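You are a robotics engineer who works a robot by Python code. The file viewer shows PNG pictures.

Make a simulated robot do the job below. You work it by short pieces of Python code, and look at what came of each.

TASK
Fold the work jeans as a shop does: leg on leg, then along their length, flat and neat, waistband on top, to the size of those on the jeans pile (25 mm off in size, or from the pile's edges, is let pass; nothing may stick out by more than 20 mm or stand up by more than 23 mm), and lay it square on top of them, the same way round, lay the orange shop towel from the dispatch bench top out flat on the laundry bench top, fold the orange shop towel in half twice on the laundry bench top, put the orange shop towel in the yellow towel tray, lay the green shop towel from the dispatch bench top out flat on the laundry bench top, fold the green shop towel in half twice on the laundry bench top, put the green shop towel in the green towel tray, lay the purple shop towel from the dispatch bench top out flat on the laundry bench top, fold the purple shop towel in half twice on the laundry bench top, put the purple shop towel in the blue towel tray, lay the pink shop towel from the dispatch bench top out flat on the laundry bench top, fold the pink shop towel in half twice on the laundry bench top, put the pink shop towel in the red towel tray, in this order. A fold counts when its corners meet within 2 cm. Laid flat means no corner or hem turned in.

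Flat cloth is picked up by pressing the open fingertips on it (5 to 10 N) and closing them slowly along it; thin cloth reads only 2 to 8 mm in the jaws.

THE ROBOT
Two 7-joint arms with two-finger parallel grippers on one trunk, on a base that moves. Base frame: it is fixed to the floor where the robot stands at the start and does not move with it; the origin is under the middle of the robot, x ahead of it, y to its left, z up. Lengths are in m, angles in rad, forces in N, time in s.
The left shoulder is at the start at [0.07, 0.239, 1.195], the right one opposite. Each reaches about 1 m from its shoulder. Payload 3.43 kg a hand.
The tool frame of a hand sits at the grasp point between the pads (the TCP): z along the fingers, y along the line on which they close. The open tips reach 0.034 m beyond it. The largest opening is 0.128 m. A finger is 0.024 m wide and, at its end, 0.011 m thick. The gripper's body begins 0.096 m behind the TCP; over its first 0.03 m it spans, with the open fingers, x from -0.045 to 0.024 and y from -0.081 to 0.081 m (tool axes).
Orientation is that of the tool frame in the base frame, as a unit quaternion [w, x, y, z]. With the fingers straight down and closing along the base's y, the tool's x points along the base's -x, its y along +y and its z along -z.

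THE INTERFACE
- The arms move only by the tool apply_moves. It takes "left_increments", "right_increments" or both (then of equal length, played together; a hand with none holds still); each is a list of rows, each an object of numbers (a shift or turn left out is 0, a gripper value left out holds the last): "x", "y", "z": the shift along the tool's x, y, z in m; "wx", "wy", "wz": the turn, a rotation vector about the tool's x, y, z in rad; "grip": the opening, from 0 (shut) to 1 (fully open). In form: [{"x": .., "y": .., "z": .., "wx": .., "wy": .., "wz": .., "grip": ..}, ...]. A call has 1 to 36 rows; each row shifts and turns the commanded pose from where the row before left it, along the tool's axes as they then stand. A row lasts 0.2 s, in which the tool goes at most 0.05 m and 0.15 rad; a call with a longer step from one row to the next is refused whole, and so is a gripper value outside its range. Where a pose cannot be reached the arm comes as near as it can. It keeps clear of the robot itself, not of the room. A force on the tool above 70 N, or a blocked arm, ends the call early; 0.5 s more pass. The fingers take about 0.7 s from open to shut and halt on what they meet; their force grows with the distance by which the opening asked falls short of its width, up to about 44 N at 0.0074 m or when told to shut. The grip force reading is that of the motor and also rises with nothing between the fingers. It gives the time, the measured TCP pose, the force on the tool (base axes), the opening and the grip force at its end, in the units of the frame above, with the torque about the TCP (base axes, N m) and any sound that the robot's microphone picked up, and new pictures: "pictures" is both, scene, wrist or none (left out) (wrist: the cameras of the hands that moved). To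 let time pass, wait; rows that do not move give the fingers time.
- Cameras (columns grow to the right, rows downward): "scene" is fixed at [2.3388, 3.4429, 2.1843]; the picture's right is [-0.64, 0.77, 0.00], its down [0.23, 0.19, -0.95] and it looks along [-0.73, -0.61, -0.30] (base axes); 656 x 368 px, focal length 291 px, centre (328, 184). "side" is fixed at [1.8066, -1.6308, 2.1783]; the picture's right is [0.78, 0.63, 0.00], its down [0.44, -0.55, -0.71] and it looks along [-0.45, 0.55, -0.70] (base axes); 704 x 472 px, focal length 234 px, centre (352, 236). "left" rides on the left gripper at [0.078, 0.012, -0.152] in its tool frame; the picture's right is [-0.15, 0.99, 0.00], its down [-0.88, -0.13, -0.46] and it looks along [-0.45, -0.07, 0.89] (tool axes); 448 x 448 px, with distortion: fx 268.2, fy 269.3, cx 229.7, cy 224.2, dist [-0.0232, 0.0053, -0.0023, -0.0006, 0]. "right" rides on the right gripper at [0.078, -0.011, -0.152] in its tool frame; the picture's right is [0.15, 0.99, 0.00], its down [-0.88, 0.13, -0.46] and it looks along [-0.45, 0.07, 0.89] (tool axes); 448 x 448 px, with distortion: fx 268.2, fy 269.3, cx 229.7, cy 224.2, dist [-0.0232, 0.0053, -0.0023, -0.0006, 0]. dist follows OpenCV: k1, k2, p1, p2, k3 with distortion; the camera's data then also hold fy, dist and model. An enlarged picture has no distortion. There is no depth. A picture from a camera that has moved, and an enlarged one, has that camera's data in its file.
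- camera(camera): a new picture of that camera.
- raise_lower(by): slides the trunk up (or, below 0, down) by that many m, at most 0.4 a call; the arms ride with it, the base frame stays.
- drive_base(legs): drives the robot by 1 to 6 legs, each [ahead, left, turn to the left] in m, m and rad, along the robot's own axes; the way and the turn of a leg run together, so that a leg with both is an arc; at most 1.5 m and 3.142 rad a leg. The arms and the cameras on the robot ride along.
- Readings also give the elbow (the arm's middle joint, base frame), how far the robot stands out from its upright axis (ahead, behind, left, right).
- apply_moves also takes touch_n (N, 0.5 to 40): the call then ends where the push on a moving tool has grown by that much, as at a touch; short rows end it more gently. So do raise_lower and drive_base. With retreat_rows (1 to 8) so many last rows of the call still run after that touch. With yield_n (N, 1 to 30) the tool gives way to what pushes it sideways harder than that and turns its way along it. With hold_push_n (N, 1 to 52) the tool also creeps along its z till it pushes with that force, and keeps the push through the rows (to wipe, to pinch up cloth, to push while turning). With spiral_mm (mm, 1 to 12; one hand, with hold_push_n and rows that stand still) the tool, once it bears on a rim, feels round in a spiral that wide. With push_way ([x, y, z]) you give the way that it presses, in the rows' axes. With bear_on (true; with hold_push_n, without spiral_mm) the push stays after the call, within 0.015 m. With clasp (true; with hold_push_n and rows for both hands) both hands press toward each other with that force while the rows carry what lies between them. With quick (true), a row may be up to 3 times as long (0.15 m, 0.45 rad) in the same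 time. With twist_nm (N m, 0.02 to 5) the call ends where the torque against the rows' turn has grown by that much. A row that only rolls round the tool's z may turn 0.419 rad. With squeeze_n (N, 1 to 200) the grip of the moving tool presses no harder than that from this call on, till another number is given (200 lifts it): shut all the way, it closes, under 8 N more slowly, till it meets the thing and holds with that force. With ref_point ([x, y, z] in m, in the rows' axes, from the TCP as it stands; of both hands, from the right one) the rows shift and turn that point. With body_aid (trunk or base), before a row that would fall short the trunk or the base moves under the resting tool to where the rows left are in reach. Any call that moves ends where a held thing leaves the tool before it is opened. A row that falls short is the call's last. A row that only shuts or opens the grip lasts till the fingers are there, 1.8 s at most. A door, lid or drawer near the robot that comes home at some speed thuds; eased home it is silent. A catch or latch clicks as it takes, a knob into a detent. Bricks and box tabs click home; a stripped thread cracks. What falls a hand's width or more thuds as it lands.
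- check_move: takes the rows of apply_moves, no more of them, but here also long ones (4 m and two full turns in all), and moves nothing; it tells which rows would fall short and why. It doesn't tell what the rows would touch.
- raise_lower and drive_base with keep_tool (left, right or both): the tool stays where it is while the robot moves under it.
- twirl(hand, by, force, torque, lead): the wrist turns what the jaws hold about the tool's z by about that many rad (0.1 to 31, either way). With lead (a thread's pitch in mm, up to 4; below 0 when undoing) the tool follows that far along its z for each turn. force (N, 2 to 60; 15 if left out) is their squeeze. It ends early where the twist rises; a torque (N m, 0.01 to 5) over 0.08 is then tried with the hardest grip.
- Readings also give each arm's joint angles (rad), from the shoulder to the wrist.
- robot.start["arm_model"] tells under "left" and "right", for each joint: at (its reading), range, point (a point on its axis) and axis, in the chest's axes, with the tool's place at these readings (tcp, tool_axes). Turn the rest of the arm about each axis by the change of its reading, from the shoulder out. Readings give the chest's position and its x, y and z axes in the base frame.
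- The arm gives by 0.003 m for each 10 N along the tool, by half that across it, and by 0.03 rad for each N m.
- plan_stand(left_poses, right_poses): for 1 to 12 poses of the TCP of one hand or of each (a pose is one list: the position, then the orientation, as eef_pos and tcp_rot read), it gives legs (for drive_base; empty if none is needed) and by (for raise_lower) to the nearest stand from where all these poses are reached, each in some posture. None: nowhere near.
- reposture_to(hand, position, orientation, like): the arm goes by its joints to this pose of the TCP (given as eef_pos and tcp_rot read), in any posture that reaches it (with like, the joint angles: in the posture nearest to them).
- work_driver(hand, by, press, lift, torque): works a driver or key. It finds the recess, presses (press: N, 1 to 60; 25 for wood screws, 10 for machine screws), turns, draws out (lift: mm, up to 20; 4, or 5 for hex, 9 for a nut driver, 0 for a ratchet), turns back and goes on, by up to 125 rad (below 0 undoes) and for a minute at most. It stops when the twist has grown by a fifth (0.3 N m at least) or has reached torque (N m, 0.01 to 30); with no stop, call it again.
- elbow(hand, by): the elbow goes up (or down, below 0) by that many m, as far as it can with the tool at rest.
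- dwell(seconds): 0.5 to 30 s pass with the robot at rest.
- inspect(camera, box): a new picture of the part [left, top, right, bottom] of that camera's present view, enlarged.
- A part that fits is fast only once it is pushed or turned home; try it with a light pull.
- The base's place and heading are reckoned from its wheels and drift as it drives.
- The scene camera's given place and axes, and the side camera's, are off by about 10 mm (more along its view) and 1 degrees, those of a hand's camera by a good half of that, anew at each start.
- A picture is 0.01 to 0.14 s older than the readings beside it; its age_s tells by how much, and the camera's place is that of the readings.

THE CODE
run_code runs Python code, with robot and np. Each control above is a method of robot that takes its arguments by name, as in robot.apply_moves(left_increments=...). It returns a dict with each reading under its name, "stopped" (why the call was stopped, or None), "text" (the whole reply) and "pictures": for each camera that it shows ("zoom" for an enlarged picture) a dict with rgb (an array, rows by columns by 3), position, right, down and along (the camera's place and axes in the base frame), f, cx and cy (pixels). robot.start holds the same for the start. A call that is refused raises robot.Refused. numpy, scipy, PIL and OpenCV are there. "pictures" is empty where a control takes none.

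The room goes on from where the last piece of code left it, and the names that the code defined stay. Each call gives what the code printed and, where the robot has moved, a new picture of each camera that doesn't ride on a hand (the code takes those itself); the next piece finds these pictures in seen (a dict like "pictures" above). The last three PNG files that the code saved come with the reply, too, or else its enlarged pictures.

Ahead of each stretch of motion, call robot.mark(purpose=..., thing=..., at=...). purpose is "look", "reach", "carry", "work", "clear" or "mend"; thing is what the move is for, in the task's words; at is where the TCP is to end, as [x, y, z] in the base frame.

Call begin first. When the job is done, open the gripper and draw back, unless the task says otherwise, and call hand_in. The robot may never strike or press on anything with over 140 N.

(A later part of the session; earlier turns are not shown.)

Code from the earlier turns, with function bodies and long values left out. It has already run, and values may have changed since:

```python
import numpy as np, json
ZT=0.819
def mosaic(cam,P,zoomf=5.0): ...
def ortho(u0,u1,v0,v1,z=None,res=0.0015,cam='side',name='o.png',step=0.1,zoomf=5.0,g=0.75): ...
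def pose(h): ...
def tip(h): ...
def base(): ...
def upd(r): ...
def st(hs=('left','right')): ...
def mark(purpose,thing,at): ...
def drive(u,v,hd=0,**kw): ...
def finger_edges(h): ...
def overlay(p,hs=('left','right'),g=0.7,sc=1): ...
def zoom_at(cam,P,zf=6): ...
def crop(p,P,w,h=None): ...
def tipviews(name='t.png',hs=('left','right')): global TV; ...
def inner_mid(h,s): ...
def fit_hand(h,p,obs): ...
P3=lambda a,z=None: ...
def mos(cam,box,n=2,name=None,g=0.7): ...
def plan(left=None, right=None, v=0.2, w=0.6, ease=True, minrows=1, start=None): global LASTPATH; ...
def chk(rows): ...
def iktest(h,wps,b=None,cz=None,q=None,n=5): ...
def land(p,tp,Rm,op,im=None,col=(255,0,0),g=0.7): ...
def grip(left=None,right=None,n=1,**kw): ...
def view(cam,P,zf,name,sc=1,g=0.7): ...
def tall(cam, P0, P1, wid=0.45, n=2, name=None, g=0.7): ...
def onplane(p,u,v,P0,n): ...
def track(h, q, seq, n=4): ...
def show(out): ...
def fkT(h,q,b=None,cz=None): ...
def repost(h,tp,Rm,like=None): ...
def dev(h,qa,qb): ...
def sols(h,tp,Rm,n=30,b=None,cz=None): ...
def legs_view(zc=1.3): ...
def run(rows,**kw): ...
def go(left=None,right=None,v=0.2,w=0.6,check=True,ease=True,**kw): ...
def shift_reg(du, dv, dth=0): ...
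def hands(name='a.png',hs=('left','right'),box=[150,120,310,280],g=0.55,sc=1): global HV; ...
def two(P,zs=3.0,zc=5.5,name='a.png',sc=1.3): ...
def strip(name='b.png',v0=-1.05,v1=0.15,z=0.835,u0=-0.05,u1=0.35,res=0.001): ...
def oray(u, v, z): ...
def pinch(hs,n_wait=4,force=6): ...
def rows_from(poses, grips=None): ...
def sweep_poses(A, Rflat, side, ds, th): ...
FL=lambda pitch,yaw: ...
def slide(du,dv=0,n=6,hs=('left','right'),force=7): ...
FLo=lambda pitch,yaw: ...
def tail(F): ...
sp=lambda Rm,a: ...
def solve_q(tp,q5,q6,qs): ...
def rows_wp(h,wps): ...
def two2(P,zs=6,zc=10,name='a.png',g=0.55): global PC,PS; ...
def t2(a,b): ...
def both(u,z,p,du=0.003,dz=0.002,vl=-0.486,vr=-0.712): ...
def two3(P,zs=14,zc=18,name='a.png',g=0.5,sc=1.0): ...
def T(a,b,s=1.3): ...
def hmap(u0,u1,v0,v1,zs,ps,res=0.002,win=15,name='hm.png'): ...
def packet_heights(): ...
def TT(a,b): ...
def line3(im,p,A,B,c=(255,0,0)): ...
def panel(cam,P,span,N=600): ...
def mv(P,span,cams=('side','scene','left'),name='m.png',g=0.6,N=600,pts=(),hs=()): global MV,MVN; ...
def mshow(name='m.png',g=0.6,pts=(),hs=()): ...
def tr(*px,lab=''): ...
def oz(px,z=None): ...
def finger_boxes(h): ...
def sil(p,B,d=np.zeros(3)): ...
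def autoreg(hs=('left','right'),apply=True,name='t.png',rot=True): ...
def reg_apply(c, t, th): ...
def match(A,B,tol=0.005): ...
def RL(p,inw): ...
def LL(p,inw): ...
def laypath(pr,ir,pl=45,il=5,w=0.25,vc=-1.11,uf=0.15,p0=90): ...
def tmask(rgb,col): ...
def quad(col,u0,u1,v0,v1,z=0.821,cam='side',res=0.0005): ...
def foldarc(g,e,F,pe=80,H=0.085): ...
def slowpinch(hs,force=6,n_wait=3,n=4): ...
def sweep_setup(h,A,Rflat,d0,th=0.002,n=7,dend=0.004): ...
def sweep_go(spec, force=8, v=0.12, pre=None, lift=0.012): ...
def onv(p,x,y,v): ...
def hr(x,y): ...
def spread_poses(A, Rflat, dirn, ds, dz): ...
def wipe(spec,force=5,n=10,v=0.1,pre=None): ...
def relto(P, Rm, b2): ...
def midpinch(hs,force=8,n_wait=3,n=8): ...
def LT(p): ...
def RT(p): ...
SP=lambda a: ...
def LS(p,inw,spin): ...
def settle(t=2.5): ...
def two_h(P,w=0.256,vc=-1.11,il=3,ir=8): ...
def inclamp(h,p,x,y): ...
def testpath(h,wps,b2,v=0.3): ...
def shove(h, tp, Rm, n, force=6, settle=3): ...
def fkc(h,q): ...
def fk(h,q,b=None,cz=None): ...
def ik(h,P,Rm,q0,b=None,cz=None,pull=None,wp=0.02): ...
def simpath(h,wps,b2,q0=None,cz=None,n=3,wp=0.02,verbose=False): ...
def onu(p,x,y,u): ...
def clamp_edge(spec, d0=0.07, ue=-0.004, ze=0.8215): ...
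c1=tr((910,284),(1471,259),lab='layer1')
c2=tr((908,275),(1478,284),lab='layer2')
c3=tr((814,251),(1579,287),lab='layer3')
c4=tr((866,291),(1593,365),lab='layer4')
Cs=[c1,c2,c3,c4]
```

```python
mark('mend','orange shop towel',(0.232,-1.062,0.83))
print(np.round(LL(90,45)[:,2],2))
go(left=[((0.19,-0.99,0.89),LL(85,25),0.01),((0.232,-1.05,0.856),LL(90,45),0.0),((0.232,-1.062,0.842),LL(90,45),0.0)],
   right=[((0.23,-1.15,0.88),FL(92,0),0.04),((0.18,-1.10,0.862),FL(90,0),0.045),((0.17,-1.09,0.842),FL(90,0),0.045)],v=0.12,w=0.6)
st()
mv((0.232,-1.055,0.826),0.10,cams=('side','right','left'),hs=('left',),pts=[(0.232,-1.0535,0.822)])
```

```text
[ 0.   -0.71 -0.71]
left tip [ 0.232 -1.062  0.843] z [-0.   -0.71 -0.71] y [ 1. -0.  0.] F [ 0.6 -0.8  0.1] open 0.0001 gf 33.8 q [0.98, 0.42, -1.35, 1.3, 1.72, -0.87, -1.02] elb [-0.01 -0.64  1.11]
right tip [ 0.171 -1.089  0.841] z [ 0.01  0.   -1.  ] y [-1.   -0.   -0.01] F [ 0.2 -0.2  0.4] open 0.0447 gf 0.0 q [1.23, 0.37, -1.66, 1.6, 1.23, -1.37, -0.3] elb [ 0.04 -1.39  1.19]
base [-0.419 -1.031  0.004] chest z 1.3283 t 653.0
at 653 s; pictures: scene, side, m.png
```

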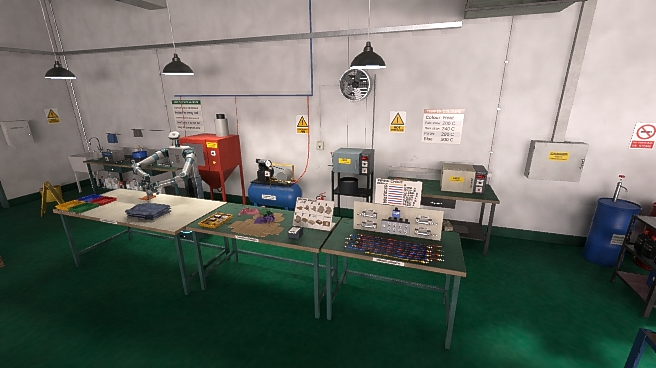

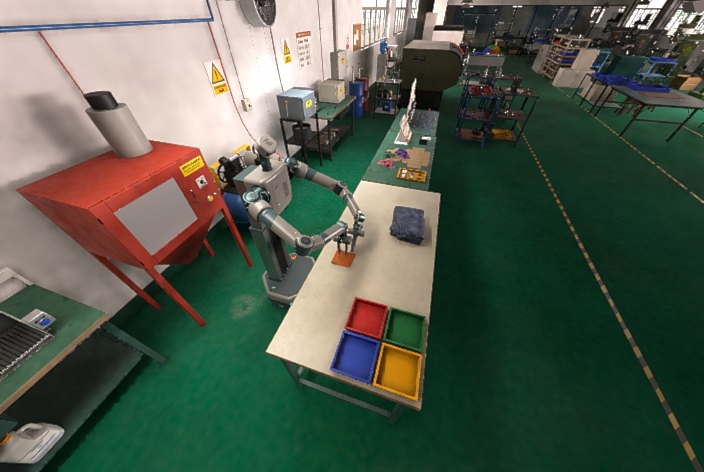

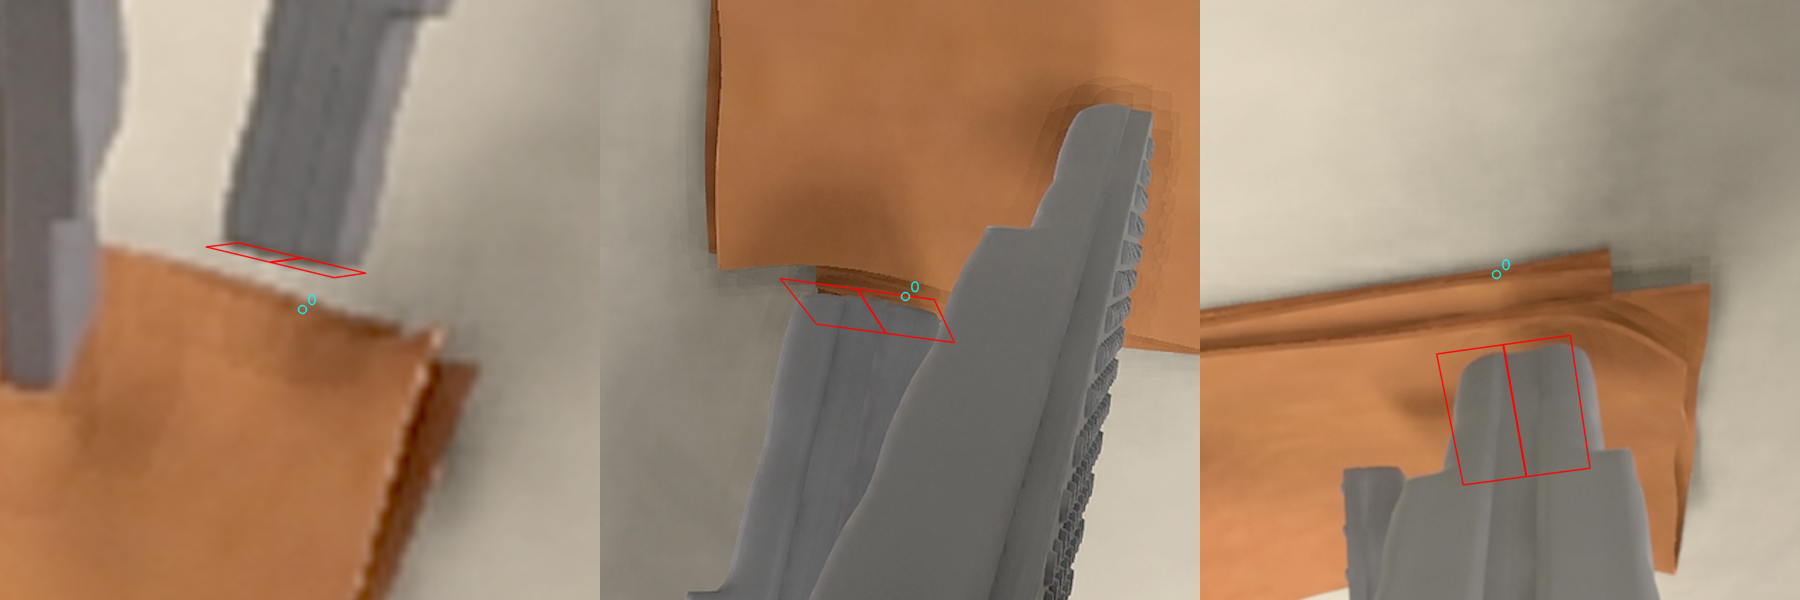

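```python
Rl=pose('left')[1]; dn=Rl.T@np.array([0,0,-1.]); d=Rl.T@(np.array([0.235,-1.0605,0.833])-tip('left'))
rows={'left':[dict(x=float(d[0]/2),y=float(d[1]/2),z=float(d[2]/2))]*2+[dict()]*3}
run(rows,hold_push_n=8,bear_on=True,push_way=[float(x) for x in dn])
st(['left'])
mv((0.232,-1.055,0.826),0.10,cams=('side','right','left'))
```

```text
>> left_still pressing with 8
left tip [ 0.236 -1.061  0.83 ] z [-0.01 -0.71 -0.7 ] y [ 1.   -0.01 -0.  ] F [-2.1 -1.  10. ] open 0.0001 gf 34.0 q [0.96, 0.41, -1.33, 1.24, 1.74, -0.87, -1.08] elb [-0.01 -0.65  1.1 ]
base [-0.42  -1.031  0.004] chest z 1.3285 t 654.3
at 654 s; pictures: scene, side, m.png
```

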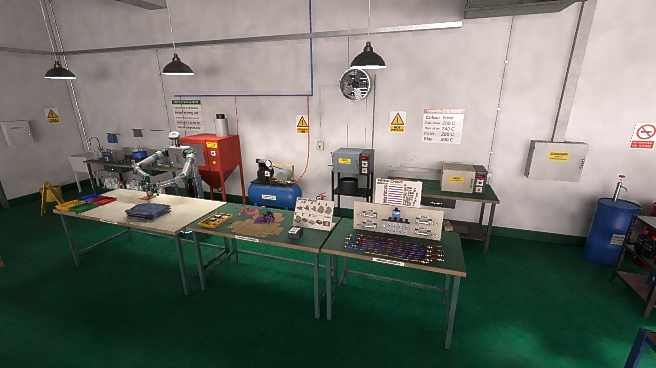

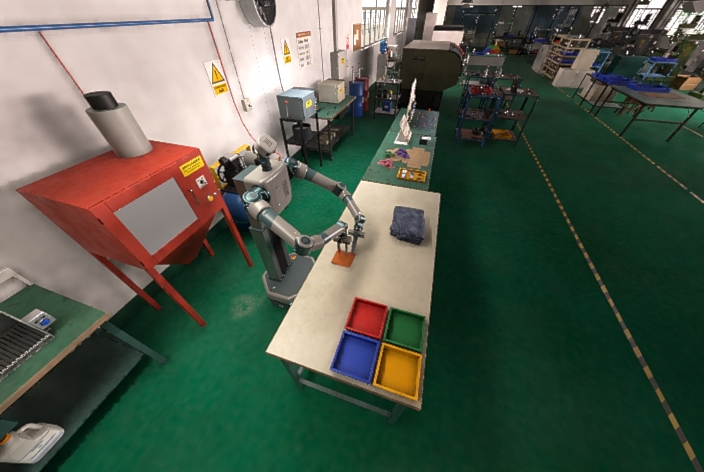

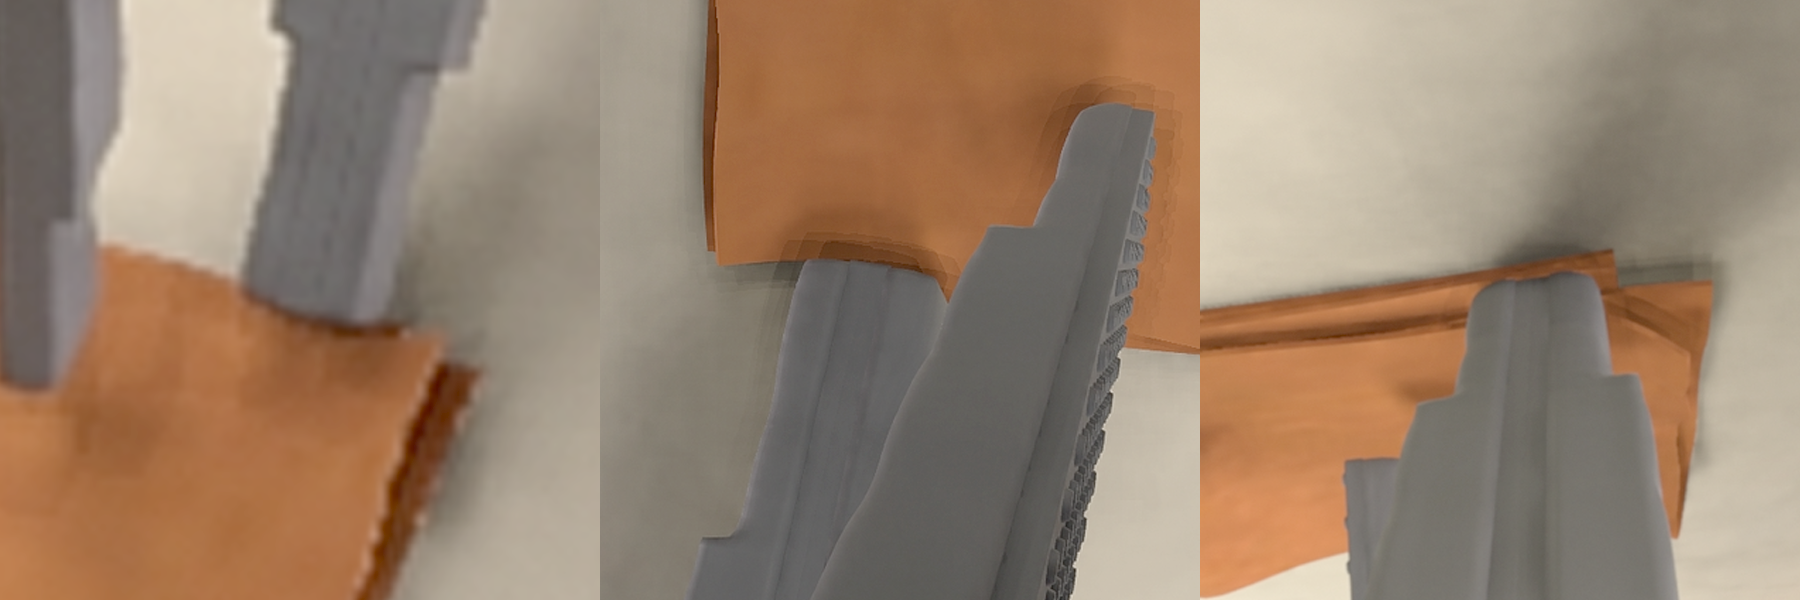

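```python
go(right=[((0.172,-1.088,0.828),FL(90,0),None)],v=0.06)
shove('right',(0.160,-1.087),FL(90,0),4,force=3,settle=3)
st()
mv((0.232,-1.055,0.826),0.12,cams=('side','right','left'))
mv((0.18,-1.12,0.826),0.24,cams=('side','scene','right'),name='a.png')
```

```text
>> left_still pressing with 8
  >> left_still pressing with 8
F [ 1.2 -0.7  2.8] T [ 0.03  0.01 -0.04] tip [ 0.1602 -1.0879  0.8256]
left tip [ 0.235 -1.061  0.83 ] z [-0.   -0.71 -0.7 ] y [ 1. -0.  0.] F [-0.8 -0.4  7.7] open 0.0001 gf 34.0 q [0.96, 0.41, -1.33, 1.24, 1.73, -0.87, -1.07] elb [-0.01 -0.65  1.1 ]
right tip [ 0.16  -1.088  0.826] z [-0.  0. -1.] y [-1. -0.  0.] F [ 1.2 -0.7  2.8] open 0.0446 gf 0.1 q [1.2, 0.37, -1.66, 1.6, 1.22, -1.36, -0.29] elb [ 0.03 -1.39  1.18]
base [-0.419 -1.031  0.004] chest z 1.3285 t 657.3
at 657 s; pictures: scene, side, m.png, a.png
```

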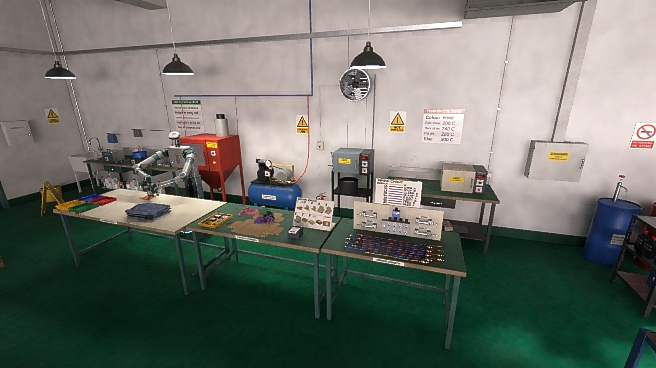

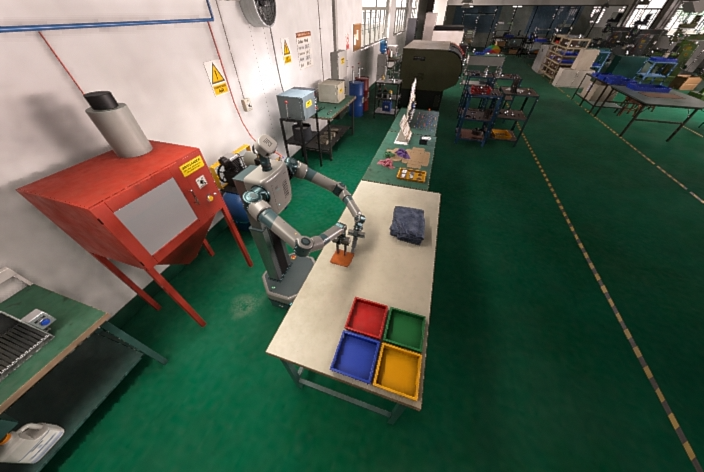

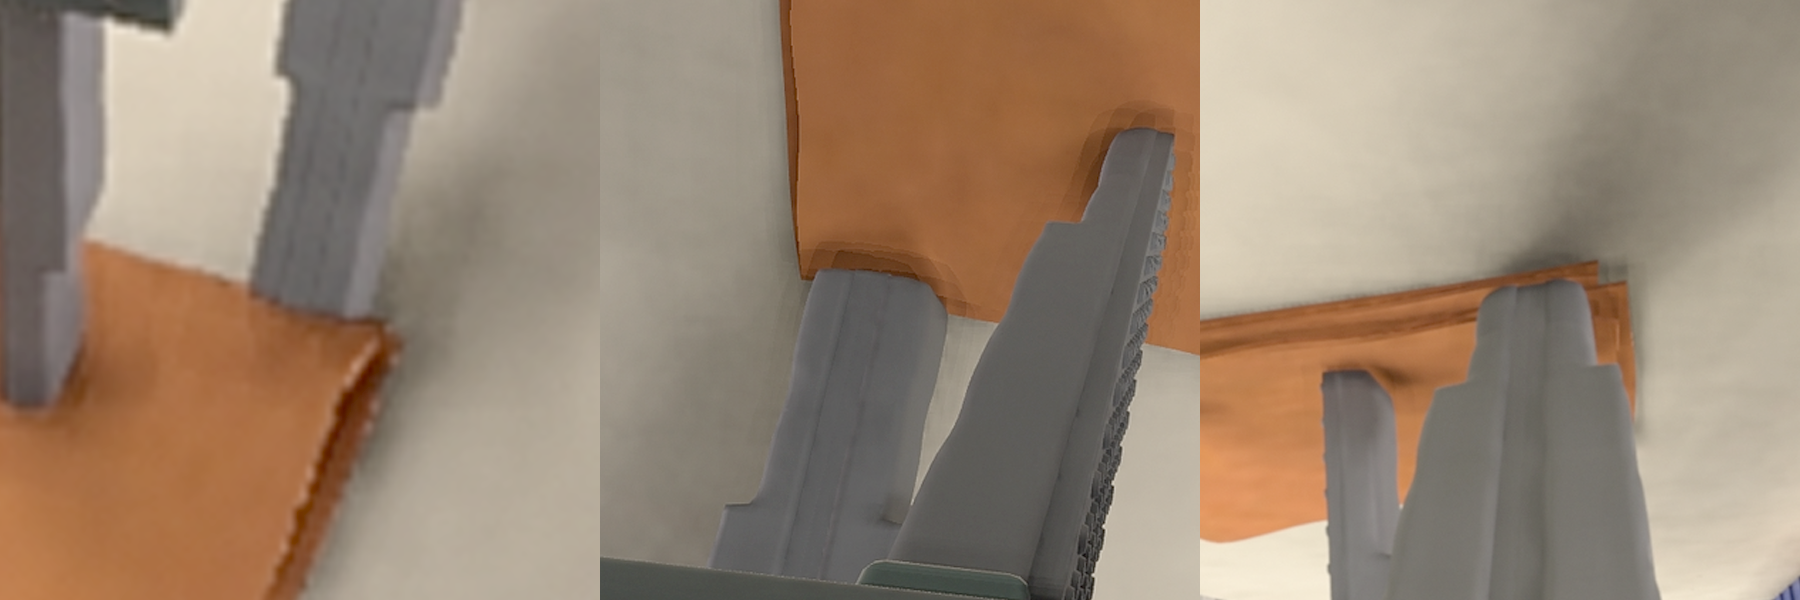

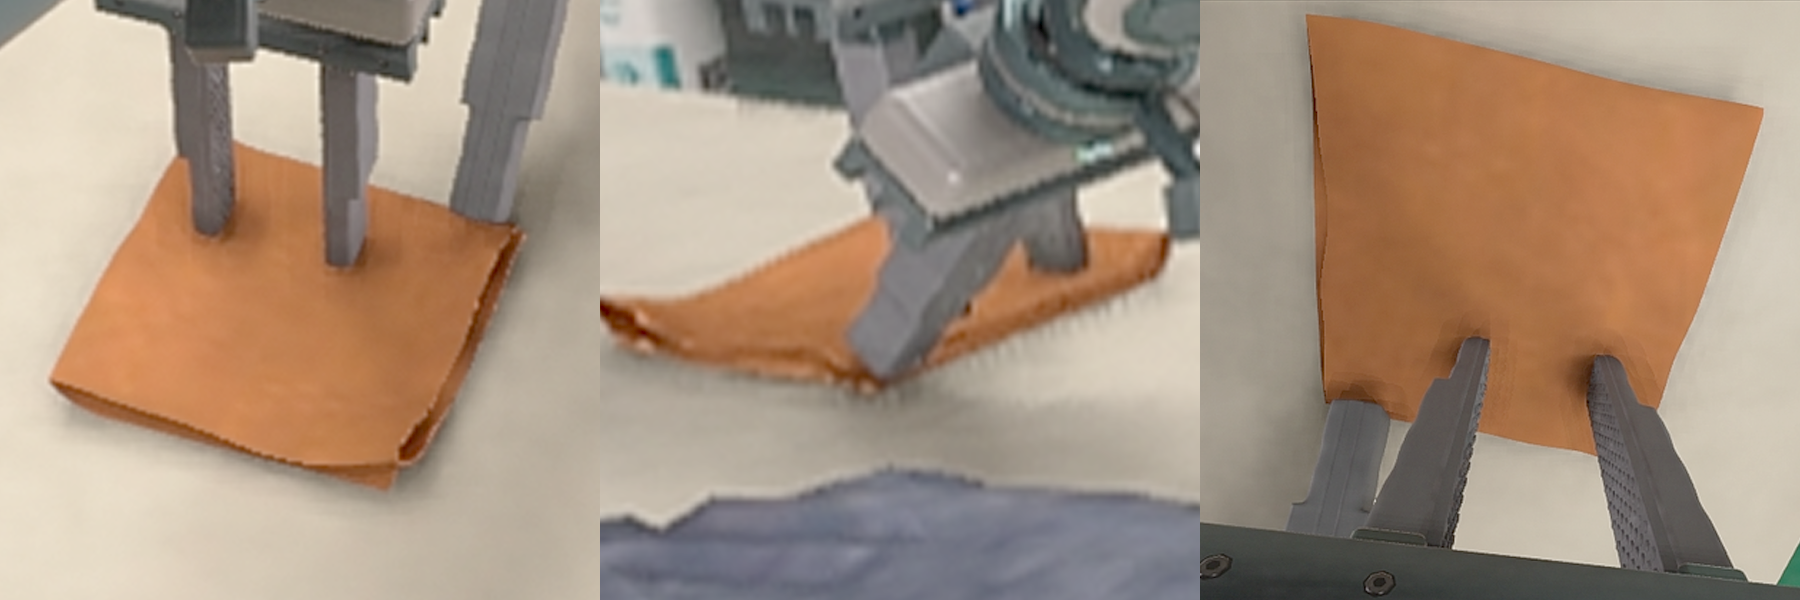

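```python
mark('work','orange shop towel',(0.178,-1.182,0.826))
go(left=[((0.235,-1.05,0.85),LL(90,45),0.0),((0.22,-0.97,0.91),LL(85,25),0.02),((0.20,-0.90,0.94),LL(80,10),0.04),None and 0 or ((0.20,-0.90,0.94),LL(80,10),0.04)],
   right=[((0.161,-1.088,0.85),FL(90,0),0.045),((0.172,-1.14,0.872),FL(90,0),0.08),((0.178,-1.182,0.858),FL(90,0),0.10),((0.178,-1.182,0.829),FL(90,0),0.10)],v=0.12)
run({'right':[dict()]*5},hold_push_n=10)
st(['right'])
go(right=[((0.178,-1.18,0.85),FL(90,0),0.10),((0.175,-1.15,0.875),FL(90,0),0.09)],v=0.12)
mv((0.18,-1.12,0.826),0.24,cams=('side','scene','right'),name='a.png')
```

```text
right tip [ 0.177 -1.182  0.825] z [-0.01 -0.   -1.  ] y [-1.    0.01  0.01] F [-1.8 -1.9 10.3] open 0.1001 gf 0.7 q [1.21, 0.54, -1.65, 1.62, 1.24, -1.33, -0.43] elb [ 0.01 -1.46  1.19]
base [-0.419 -1.031  0.004] chest z 1.3267 t 662.1
at 664 s; pictures: scene, side, a.png
```

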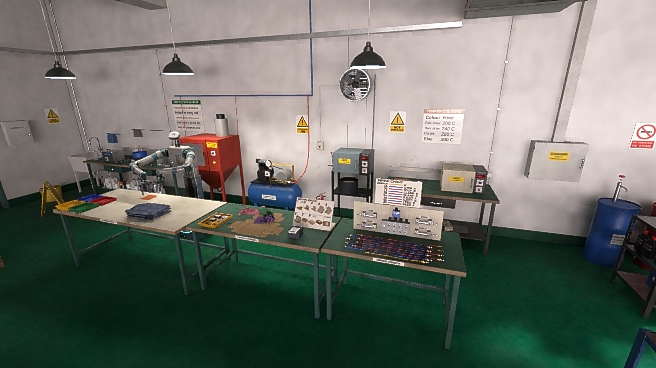

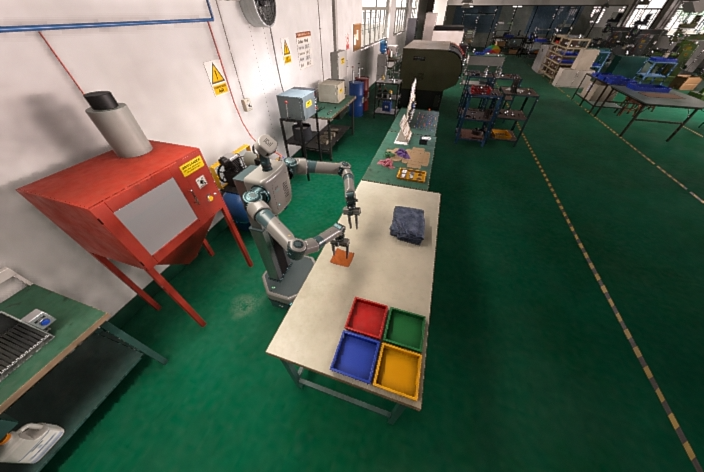

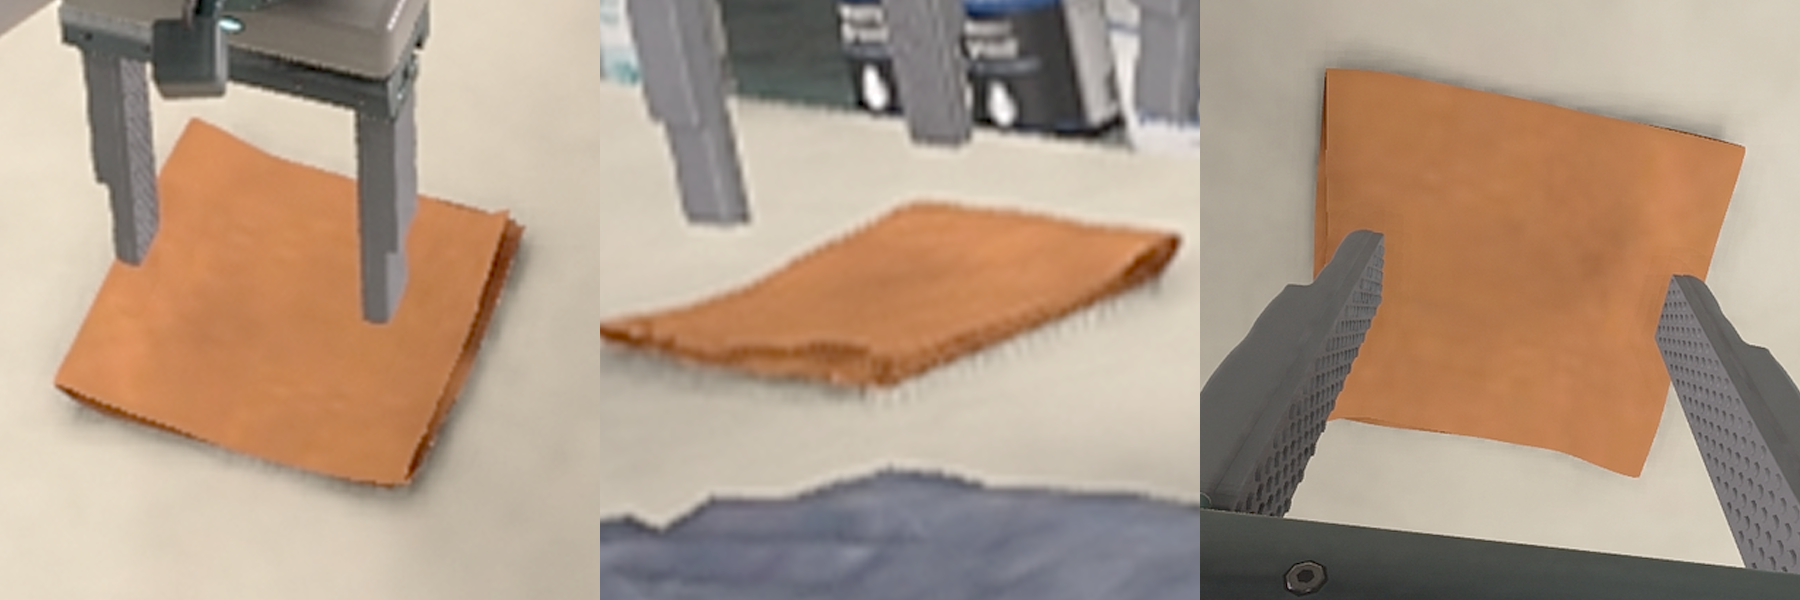

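```python
mv((0.25,-1.052,0.826),0.09,cams=('side','scene','left'),name='a.png')
mv((0.59,-1.64,0.84),0.62,cams=('side','scene'),N=900)
```

```text
at 664 s; pictures: a.png, m.png
```

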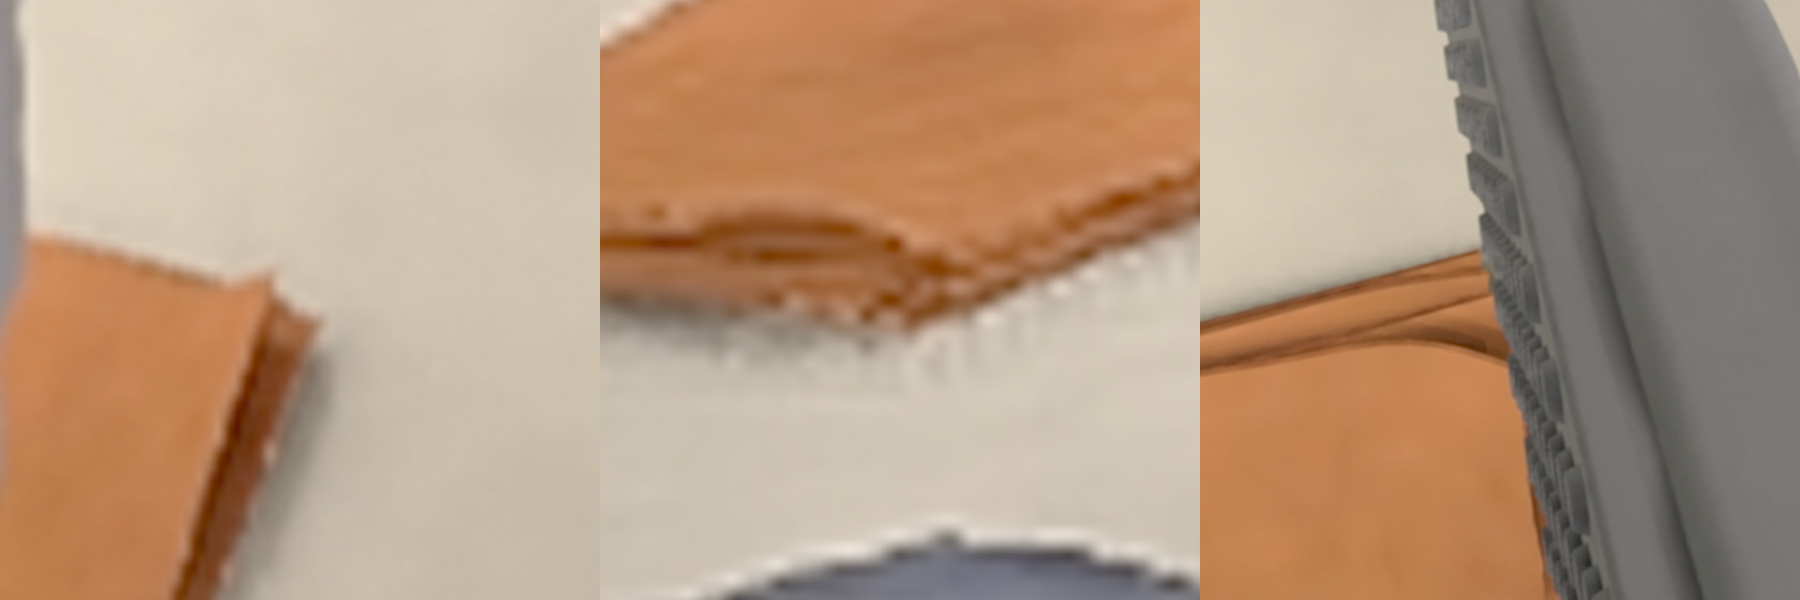

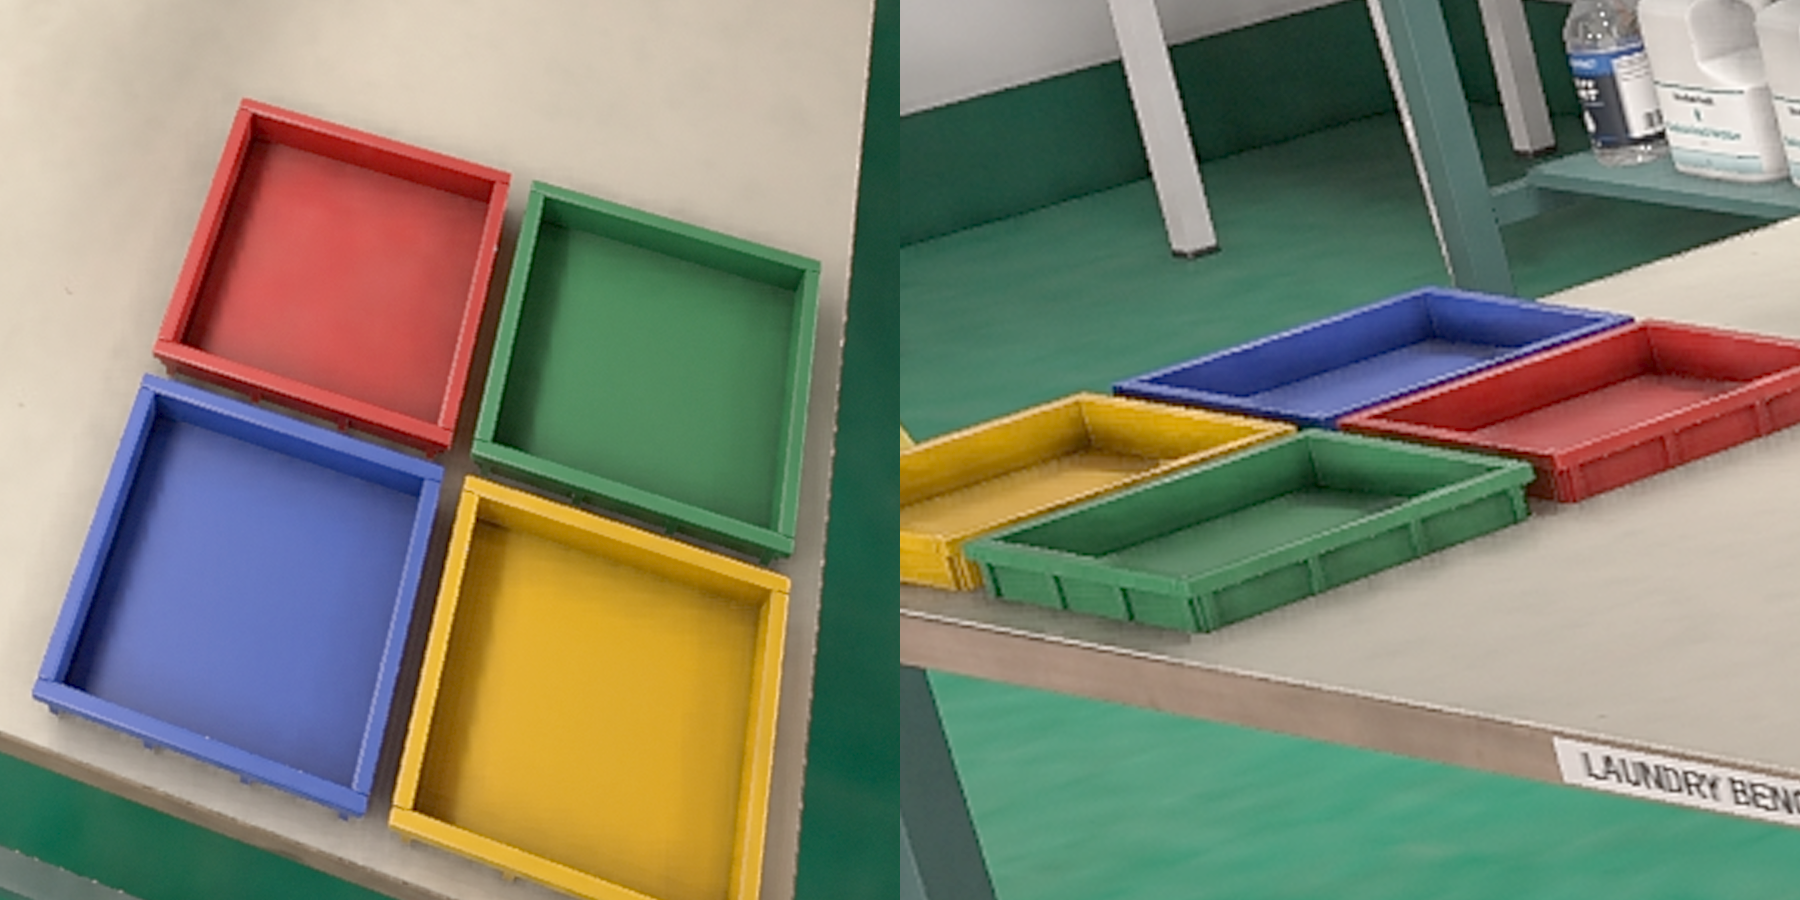

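```python
tr((821,263),(1191,583),lab='green far-left rim'); tr((533,181),(1533,464),lab='green near-left rim'); tr((792,553),(965,547),lab='green far-right'); tr((510,175),(1558,459),lab='red far-left'); tr((35,697),(1432,287),lab='blue near-right')
for n,ps in dict(red=[(252,113),(492,184),(440,430),(179,343)],green=[(545,196),(803,272),(778,534),(494,443)],blue=[(157,390),(424,479),(352,792),(62,682)],yellow=[(477,492),(770,590),(413,809)]).items():
    print(n,[np.round(oz(p,0.857)[:2],3).tolist() for p in ps])
```

```text
green far-left rim [ 0.817 -1.433  0.859] [0.0006, 0.0006]
green near-left rim [ 0.605 -1.433  0.859] [0.0004, 0.0004]
green far-right [ 0.818 -1.644  0.858] [0.0002, 0.0002]
red far-left [ 0.588 -1.433  0.857] [0.0006, 0.0006]
blue near-right [ 0.376 -1.874  0.859] [0.0018, 0.0018]
red [[0.386, -1.442], [0.576, -1.444], [0.581, -1.636], [0.391, -1.633]]
green [[0.616, -1.441], [0.806, -1.444], [0.808, -1.634], [0.618, -1.633]]
blue [[0.387, -1.669], [0.578, -1.671], [0.579, -1.865], [0.391, -1.862]]
yellow [[0.614, -1.669], [0.807, -1.671], [0.617, -1.862]]
at 664 s; pictures: none, as the robot has not moved
```

```python
TR=dict(red=(0.483,-1.539),green=(0.712,-1.538),blue=(0.484,-1.767),yellow=(0.712,-1.767))
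mv((-0.3,-1.3,0.2),1.6,cams=('side','scene'),N=900)
ortho(-0.85,0.15,-1.5,-0.55,z=0.19,res=0.0015,step=0.1)
```

```text
at 664 s; pictures: m.png, o.png
```

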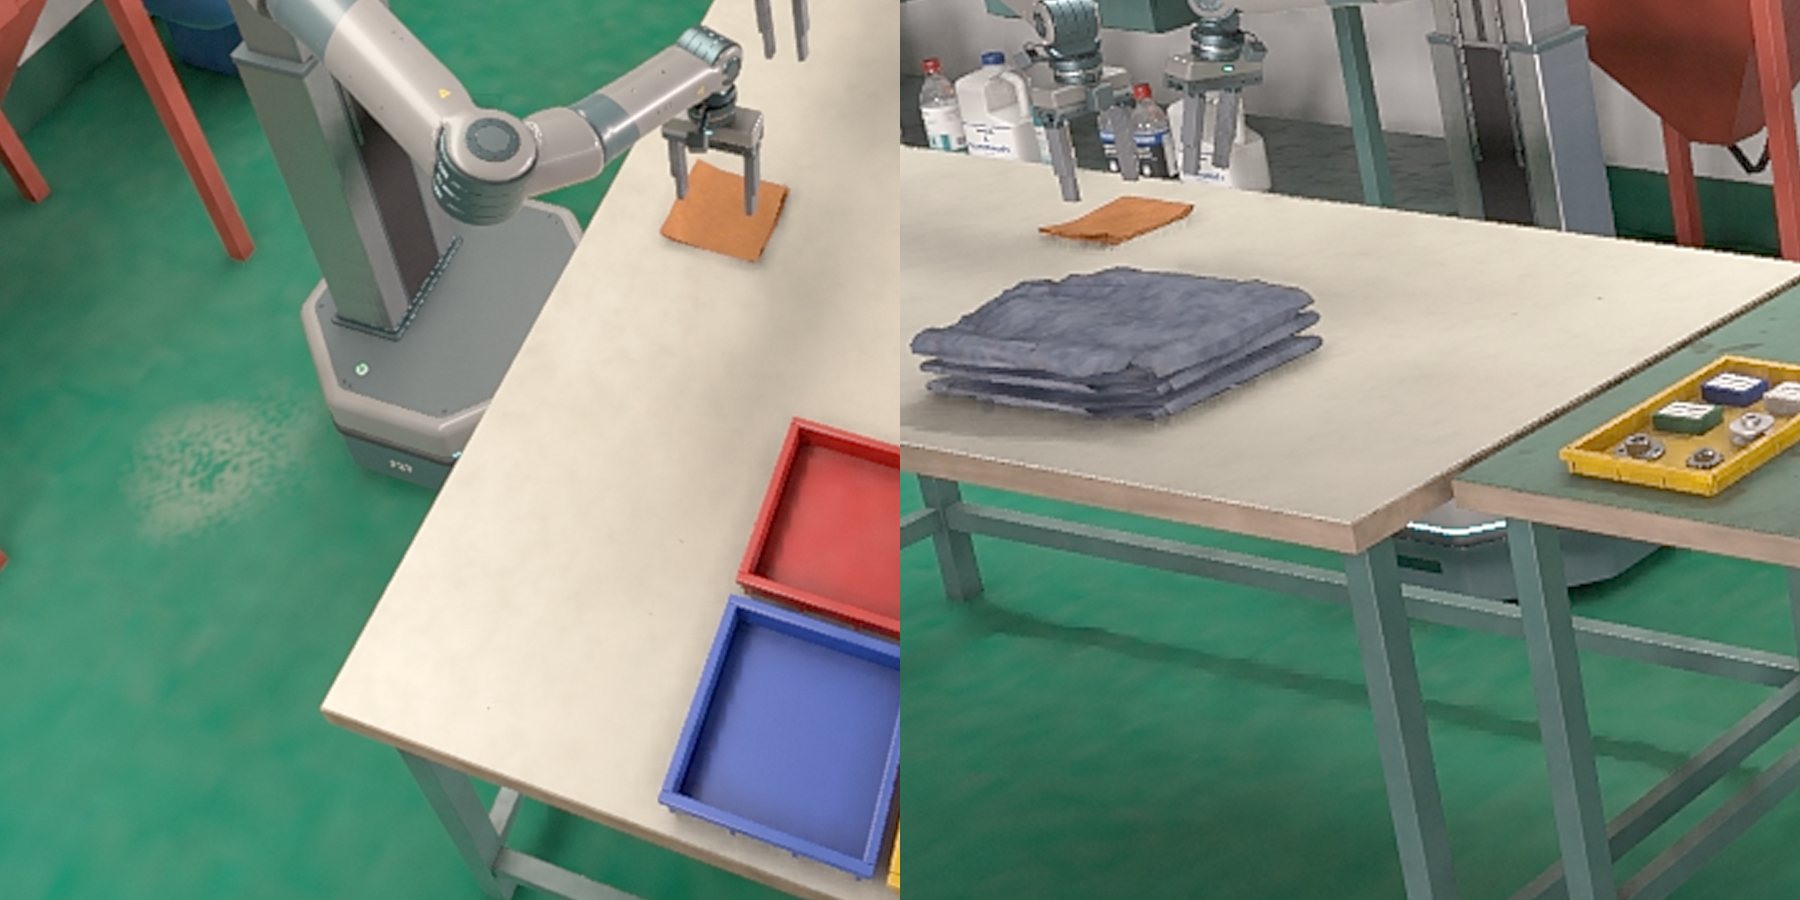

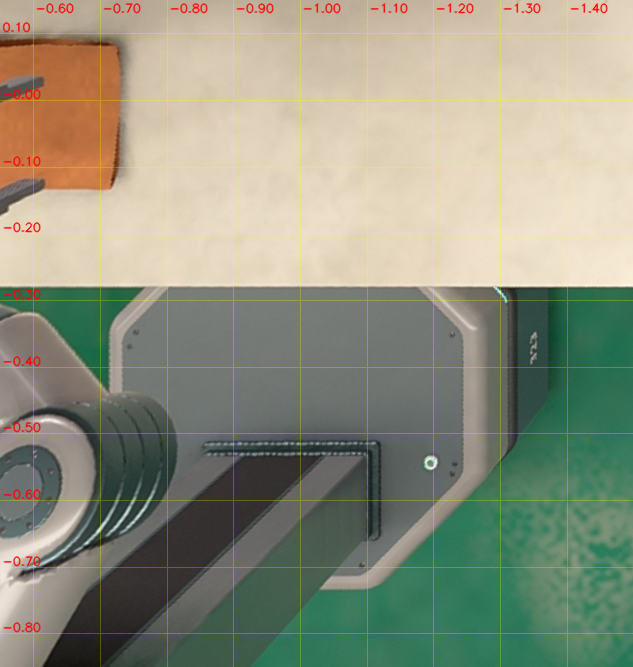

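```python
def traypath(c,pe=68):
    u,v_=c; ue=u-0.05
    return [((u-0.02,v_,1.03),FL(50,0)),((u+0.05,v_,0.985),FL(50,0)),((u+0.055,v_,0.945),FL(50,0)),((u+0.01,v_,0.89),FL(55,0)),((ue+0.015,v_,0.855),FL(pe-4,0)),((ue,v_,0.836),FL(pe,0)),((ue-0.02,v_,0.92),FL(pe,0))]
for n,bs in dict(yellow=[(-0.30,-1.55,30),(-0.31,-1.65,30),(-0.30,-1.55,45),(-0.30,-1.65,45),(-0.31,-1.45,45)],green=[(-0.31,-1.40,30),(-0.30,-1.40,45)],blue=[(-0.32,-1.55,0),(-0.35,-1.55,15)],red=[(-0.32,-1.35,0),(-0.32,-1.2,0)]).items():
    for b2 in bs:
        print(n,b2,simpath('right',traypath(TR[n]),b2)[0],testpath('right',traypath(TR[n]),b2)[1][:110])
```

```text
yellow (-0.3, -1.55, 30) [0.66, 0.82, 0.7, 0.75, 0.84, 0.81, 0.89] every row is in reach
yellow (-0.31, -1.65, 30) [0.66, 0.74, 0.6, 0.66, 0.76, 0.73, 0.85] every row is in reach
yellow (-0.3, -1.55, 45) [0.53, 1.03, 0.94, 0.98, 1.04, 1.02, 1.04] every row is in reach
yellow (-0.3, -1.65, 45) [0.59, 1.0, 0.99, 1.02, 1.06, 1.04, 0.92] every row is in reach
yellow (-0.31, -1.45, 45) [0.48, 0.82, 0.71, 0.75, 0.83, 0.8, 0.91] every row is in reach
green (-0.31, -1.4, 30) [0.66, 0.75, 0.61, 0.67, 0.77, 0.74, 0.86] every row is in reach
green (-0.3, -1.4, 45) [0.58, 1.03, 0.99, 1.02, 1.08, 1.06, 0.95] every row is in reach
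blue (-0.32, -1.55, 0) [0.67, 0.8, 0.89, 0.9, 0.85, 0.83, 0.75] every row is in reach
blue (-0.35, -1.55, 15) [0.63, 0.76, 0.91, 0.93, 0.88, 0.87, 0.78] every row is in reach
red (-0.32, -1.35, 0) [0.67, 0.78, 0.87, 0.88, 0.83, 0.82, 0.74] every row is in reach
red (-0.32, -1.2, 0) [0.68, 0.9, 0.99, 1.0, 0.93, 0.91, 0.82] every row is in reach
at 664 s; pictures: scene, side
```

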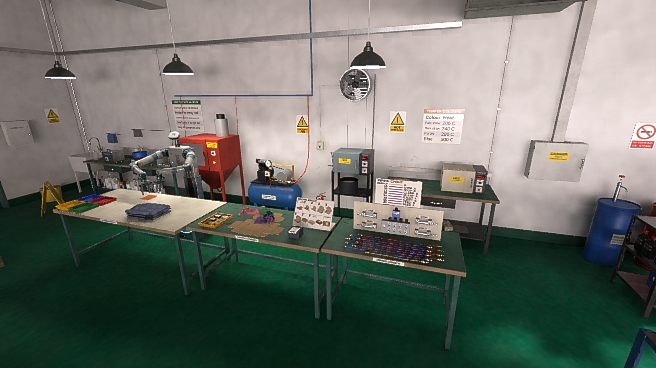

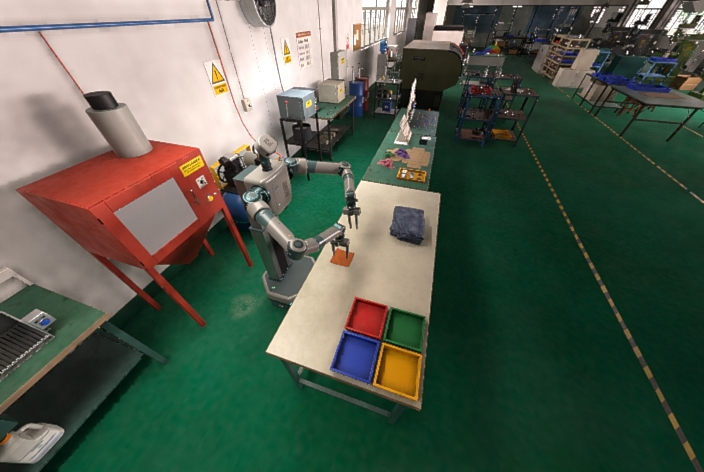

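```python
Q=quad('orange',0.05,0.35,-1.3,-0.95,z=0.826); print({k:np.round(v,3) for k,v in Q.items()})
un=(Q['NL'][0]+Q['NR'][0])/2; vc=float(np.mean([q[1] for q in Q.values()])); print(un,vc)
mark('work','orange shop towel',(0.055,vc,0.826))
go(right=[((un+0.09,vc,0.85),FL(90,0),0.06),((un+0.09,vc,0.831),FL(90,0),0.06)],v=0.12)
shove('right',(0.09-0.035,vc),FL(90,0),9,force=6,settle=2)
mv((0.04,vc,0.826),0.26,cams=('side','scene','right'))
```

```text
{'FL': array([ 0.253, -1.057]), 'FR': array([ 0.249, -1.196]), 'NR': array([ 0.103, -1.191]), 'NL': array([ 0.105, -1.041])}
0.104125 -1.1211041666666666
F [ 0.3 -1.1  5.5] T [-0.01 -0.17 -0.03] tip [ 0.0574 -1.1206  0.8254]
at 668 s; pictures: scene, side, m.png
```

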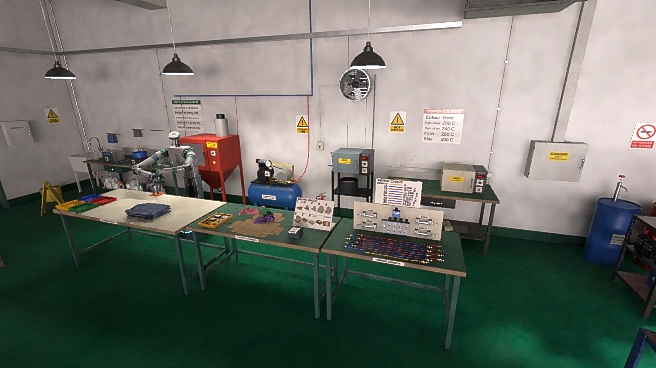

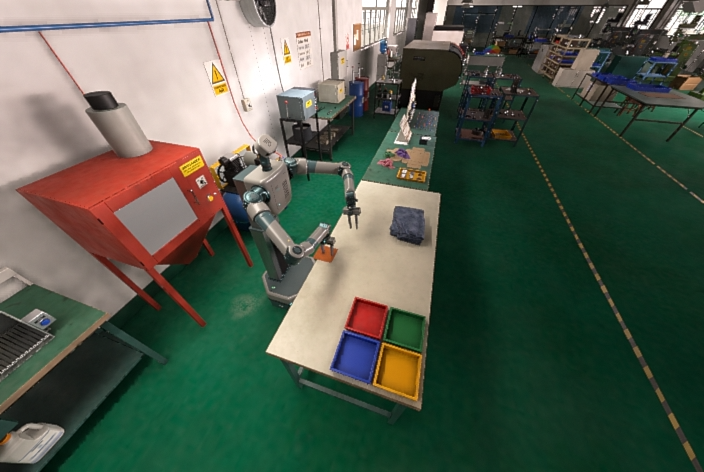

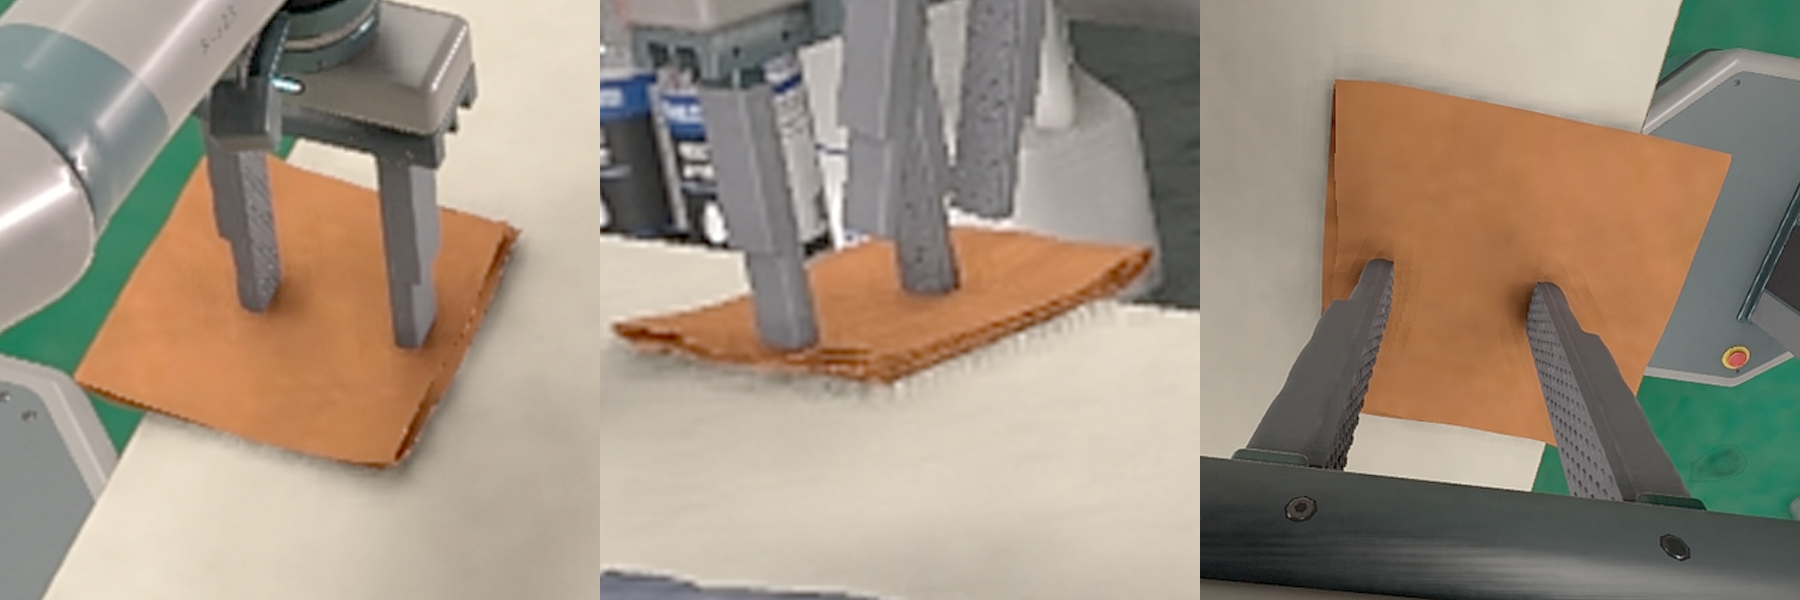

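```python
print('edge',np.round(oz((1675,20),ZT),3),np.round(oz((1540,460),ZT),3)); tr((77,378),(1731,155),lab='near right corner')
mark('reach','orange shop towel',(-0.004,vc,0.823))
go(right=[((0.057,vc,0.85),FL(88,0),0.06),((0.07,vc,0.872),FL(75,0),0.06)],v=0.12)
drive(-0.565,-1.03,0)
W=[((-0.062,vc,0.86),FL(45,0),0.06),((-0.058,vc,0.842),FL(24,0),0.06),((-0.04,vc,0.832),FL(20,0),0.06),((-0.012,vc,0.823),FL(20,0),0.06)]
go(right=W,v=0.12,w=0.55)
st(['right'])
mv((0.0,vc,0.826),0.22,cams=('side','scene','right'),hs=('right',))
```

```text
edge [-1.000e-03 -1.232e+00  8.190e-01] [-0.    -1.029  0.819]
near right corner [-0.033 -1.193  0.829] [0.0003, 0.0003]
right tip [-0.013 -1.12   0.824] z [ 0.94  0.   -0.34] y [-0.34  0.   -0.94] F [0.1 0.4 0.5] open 0.0601 gf 0.1 q [0.82, 0.45, -1.99, 1.94, -0.56, -1.67, 0.38] elb [-0.22 -1.43  1.05]
base [-0.566 -1.026 -0.006] chest z 1.3284 t 673.9
at 674 s; pictures: scene, side, m.png
```

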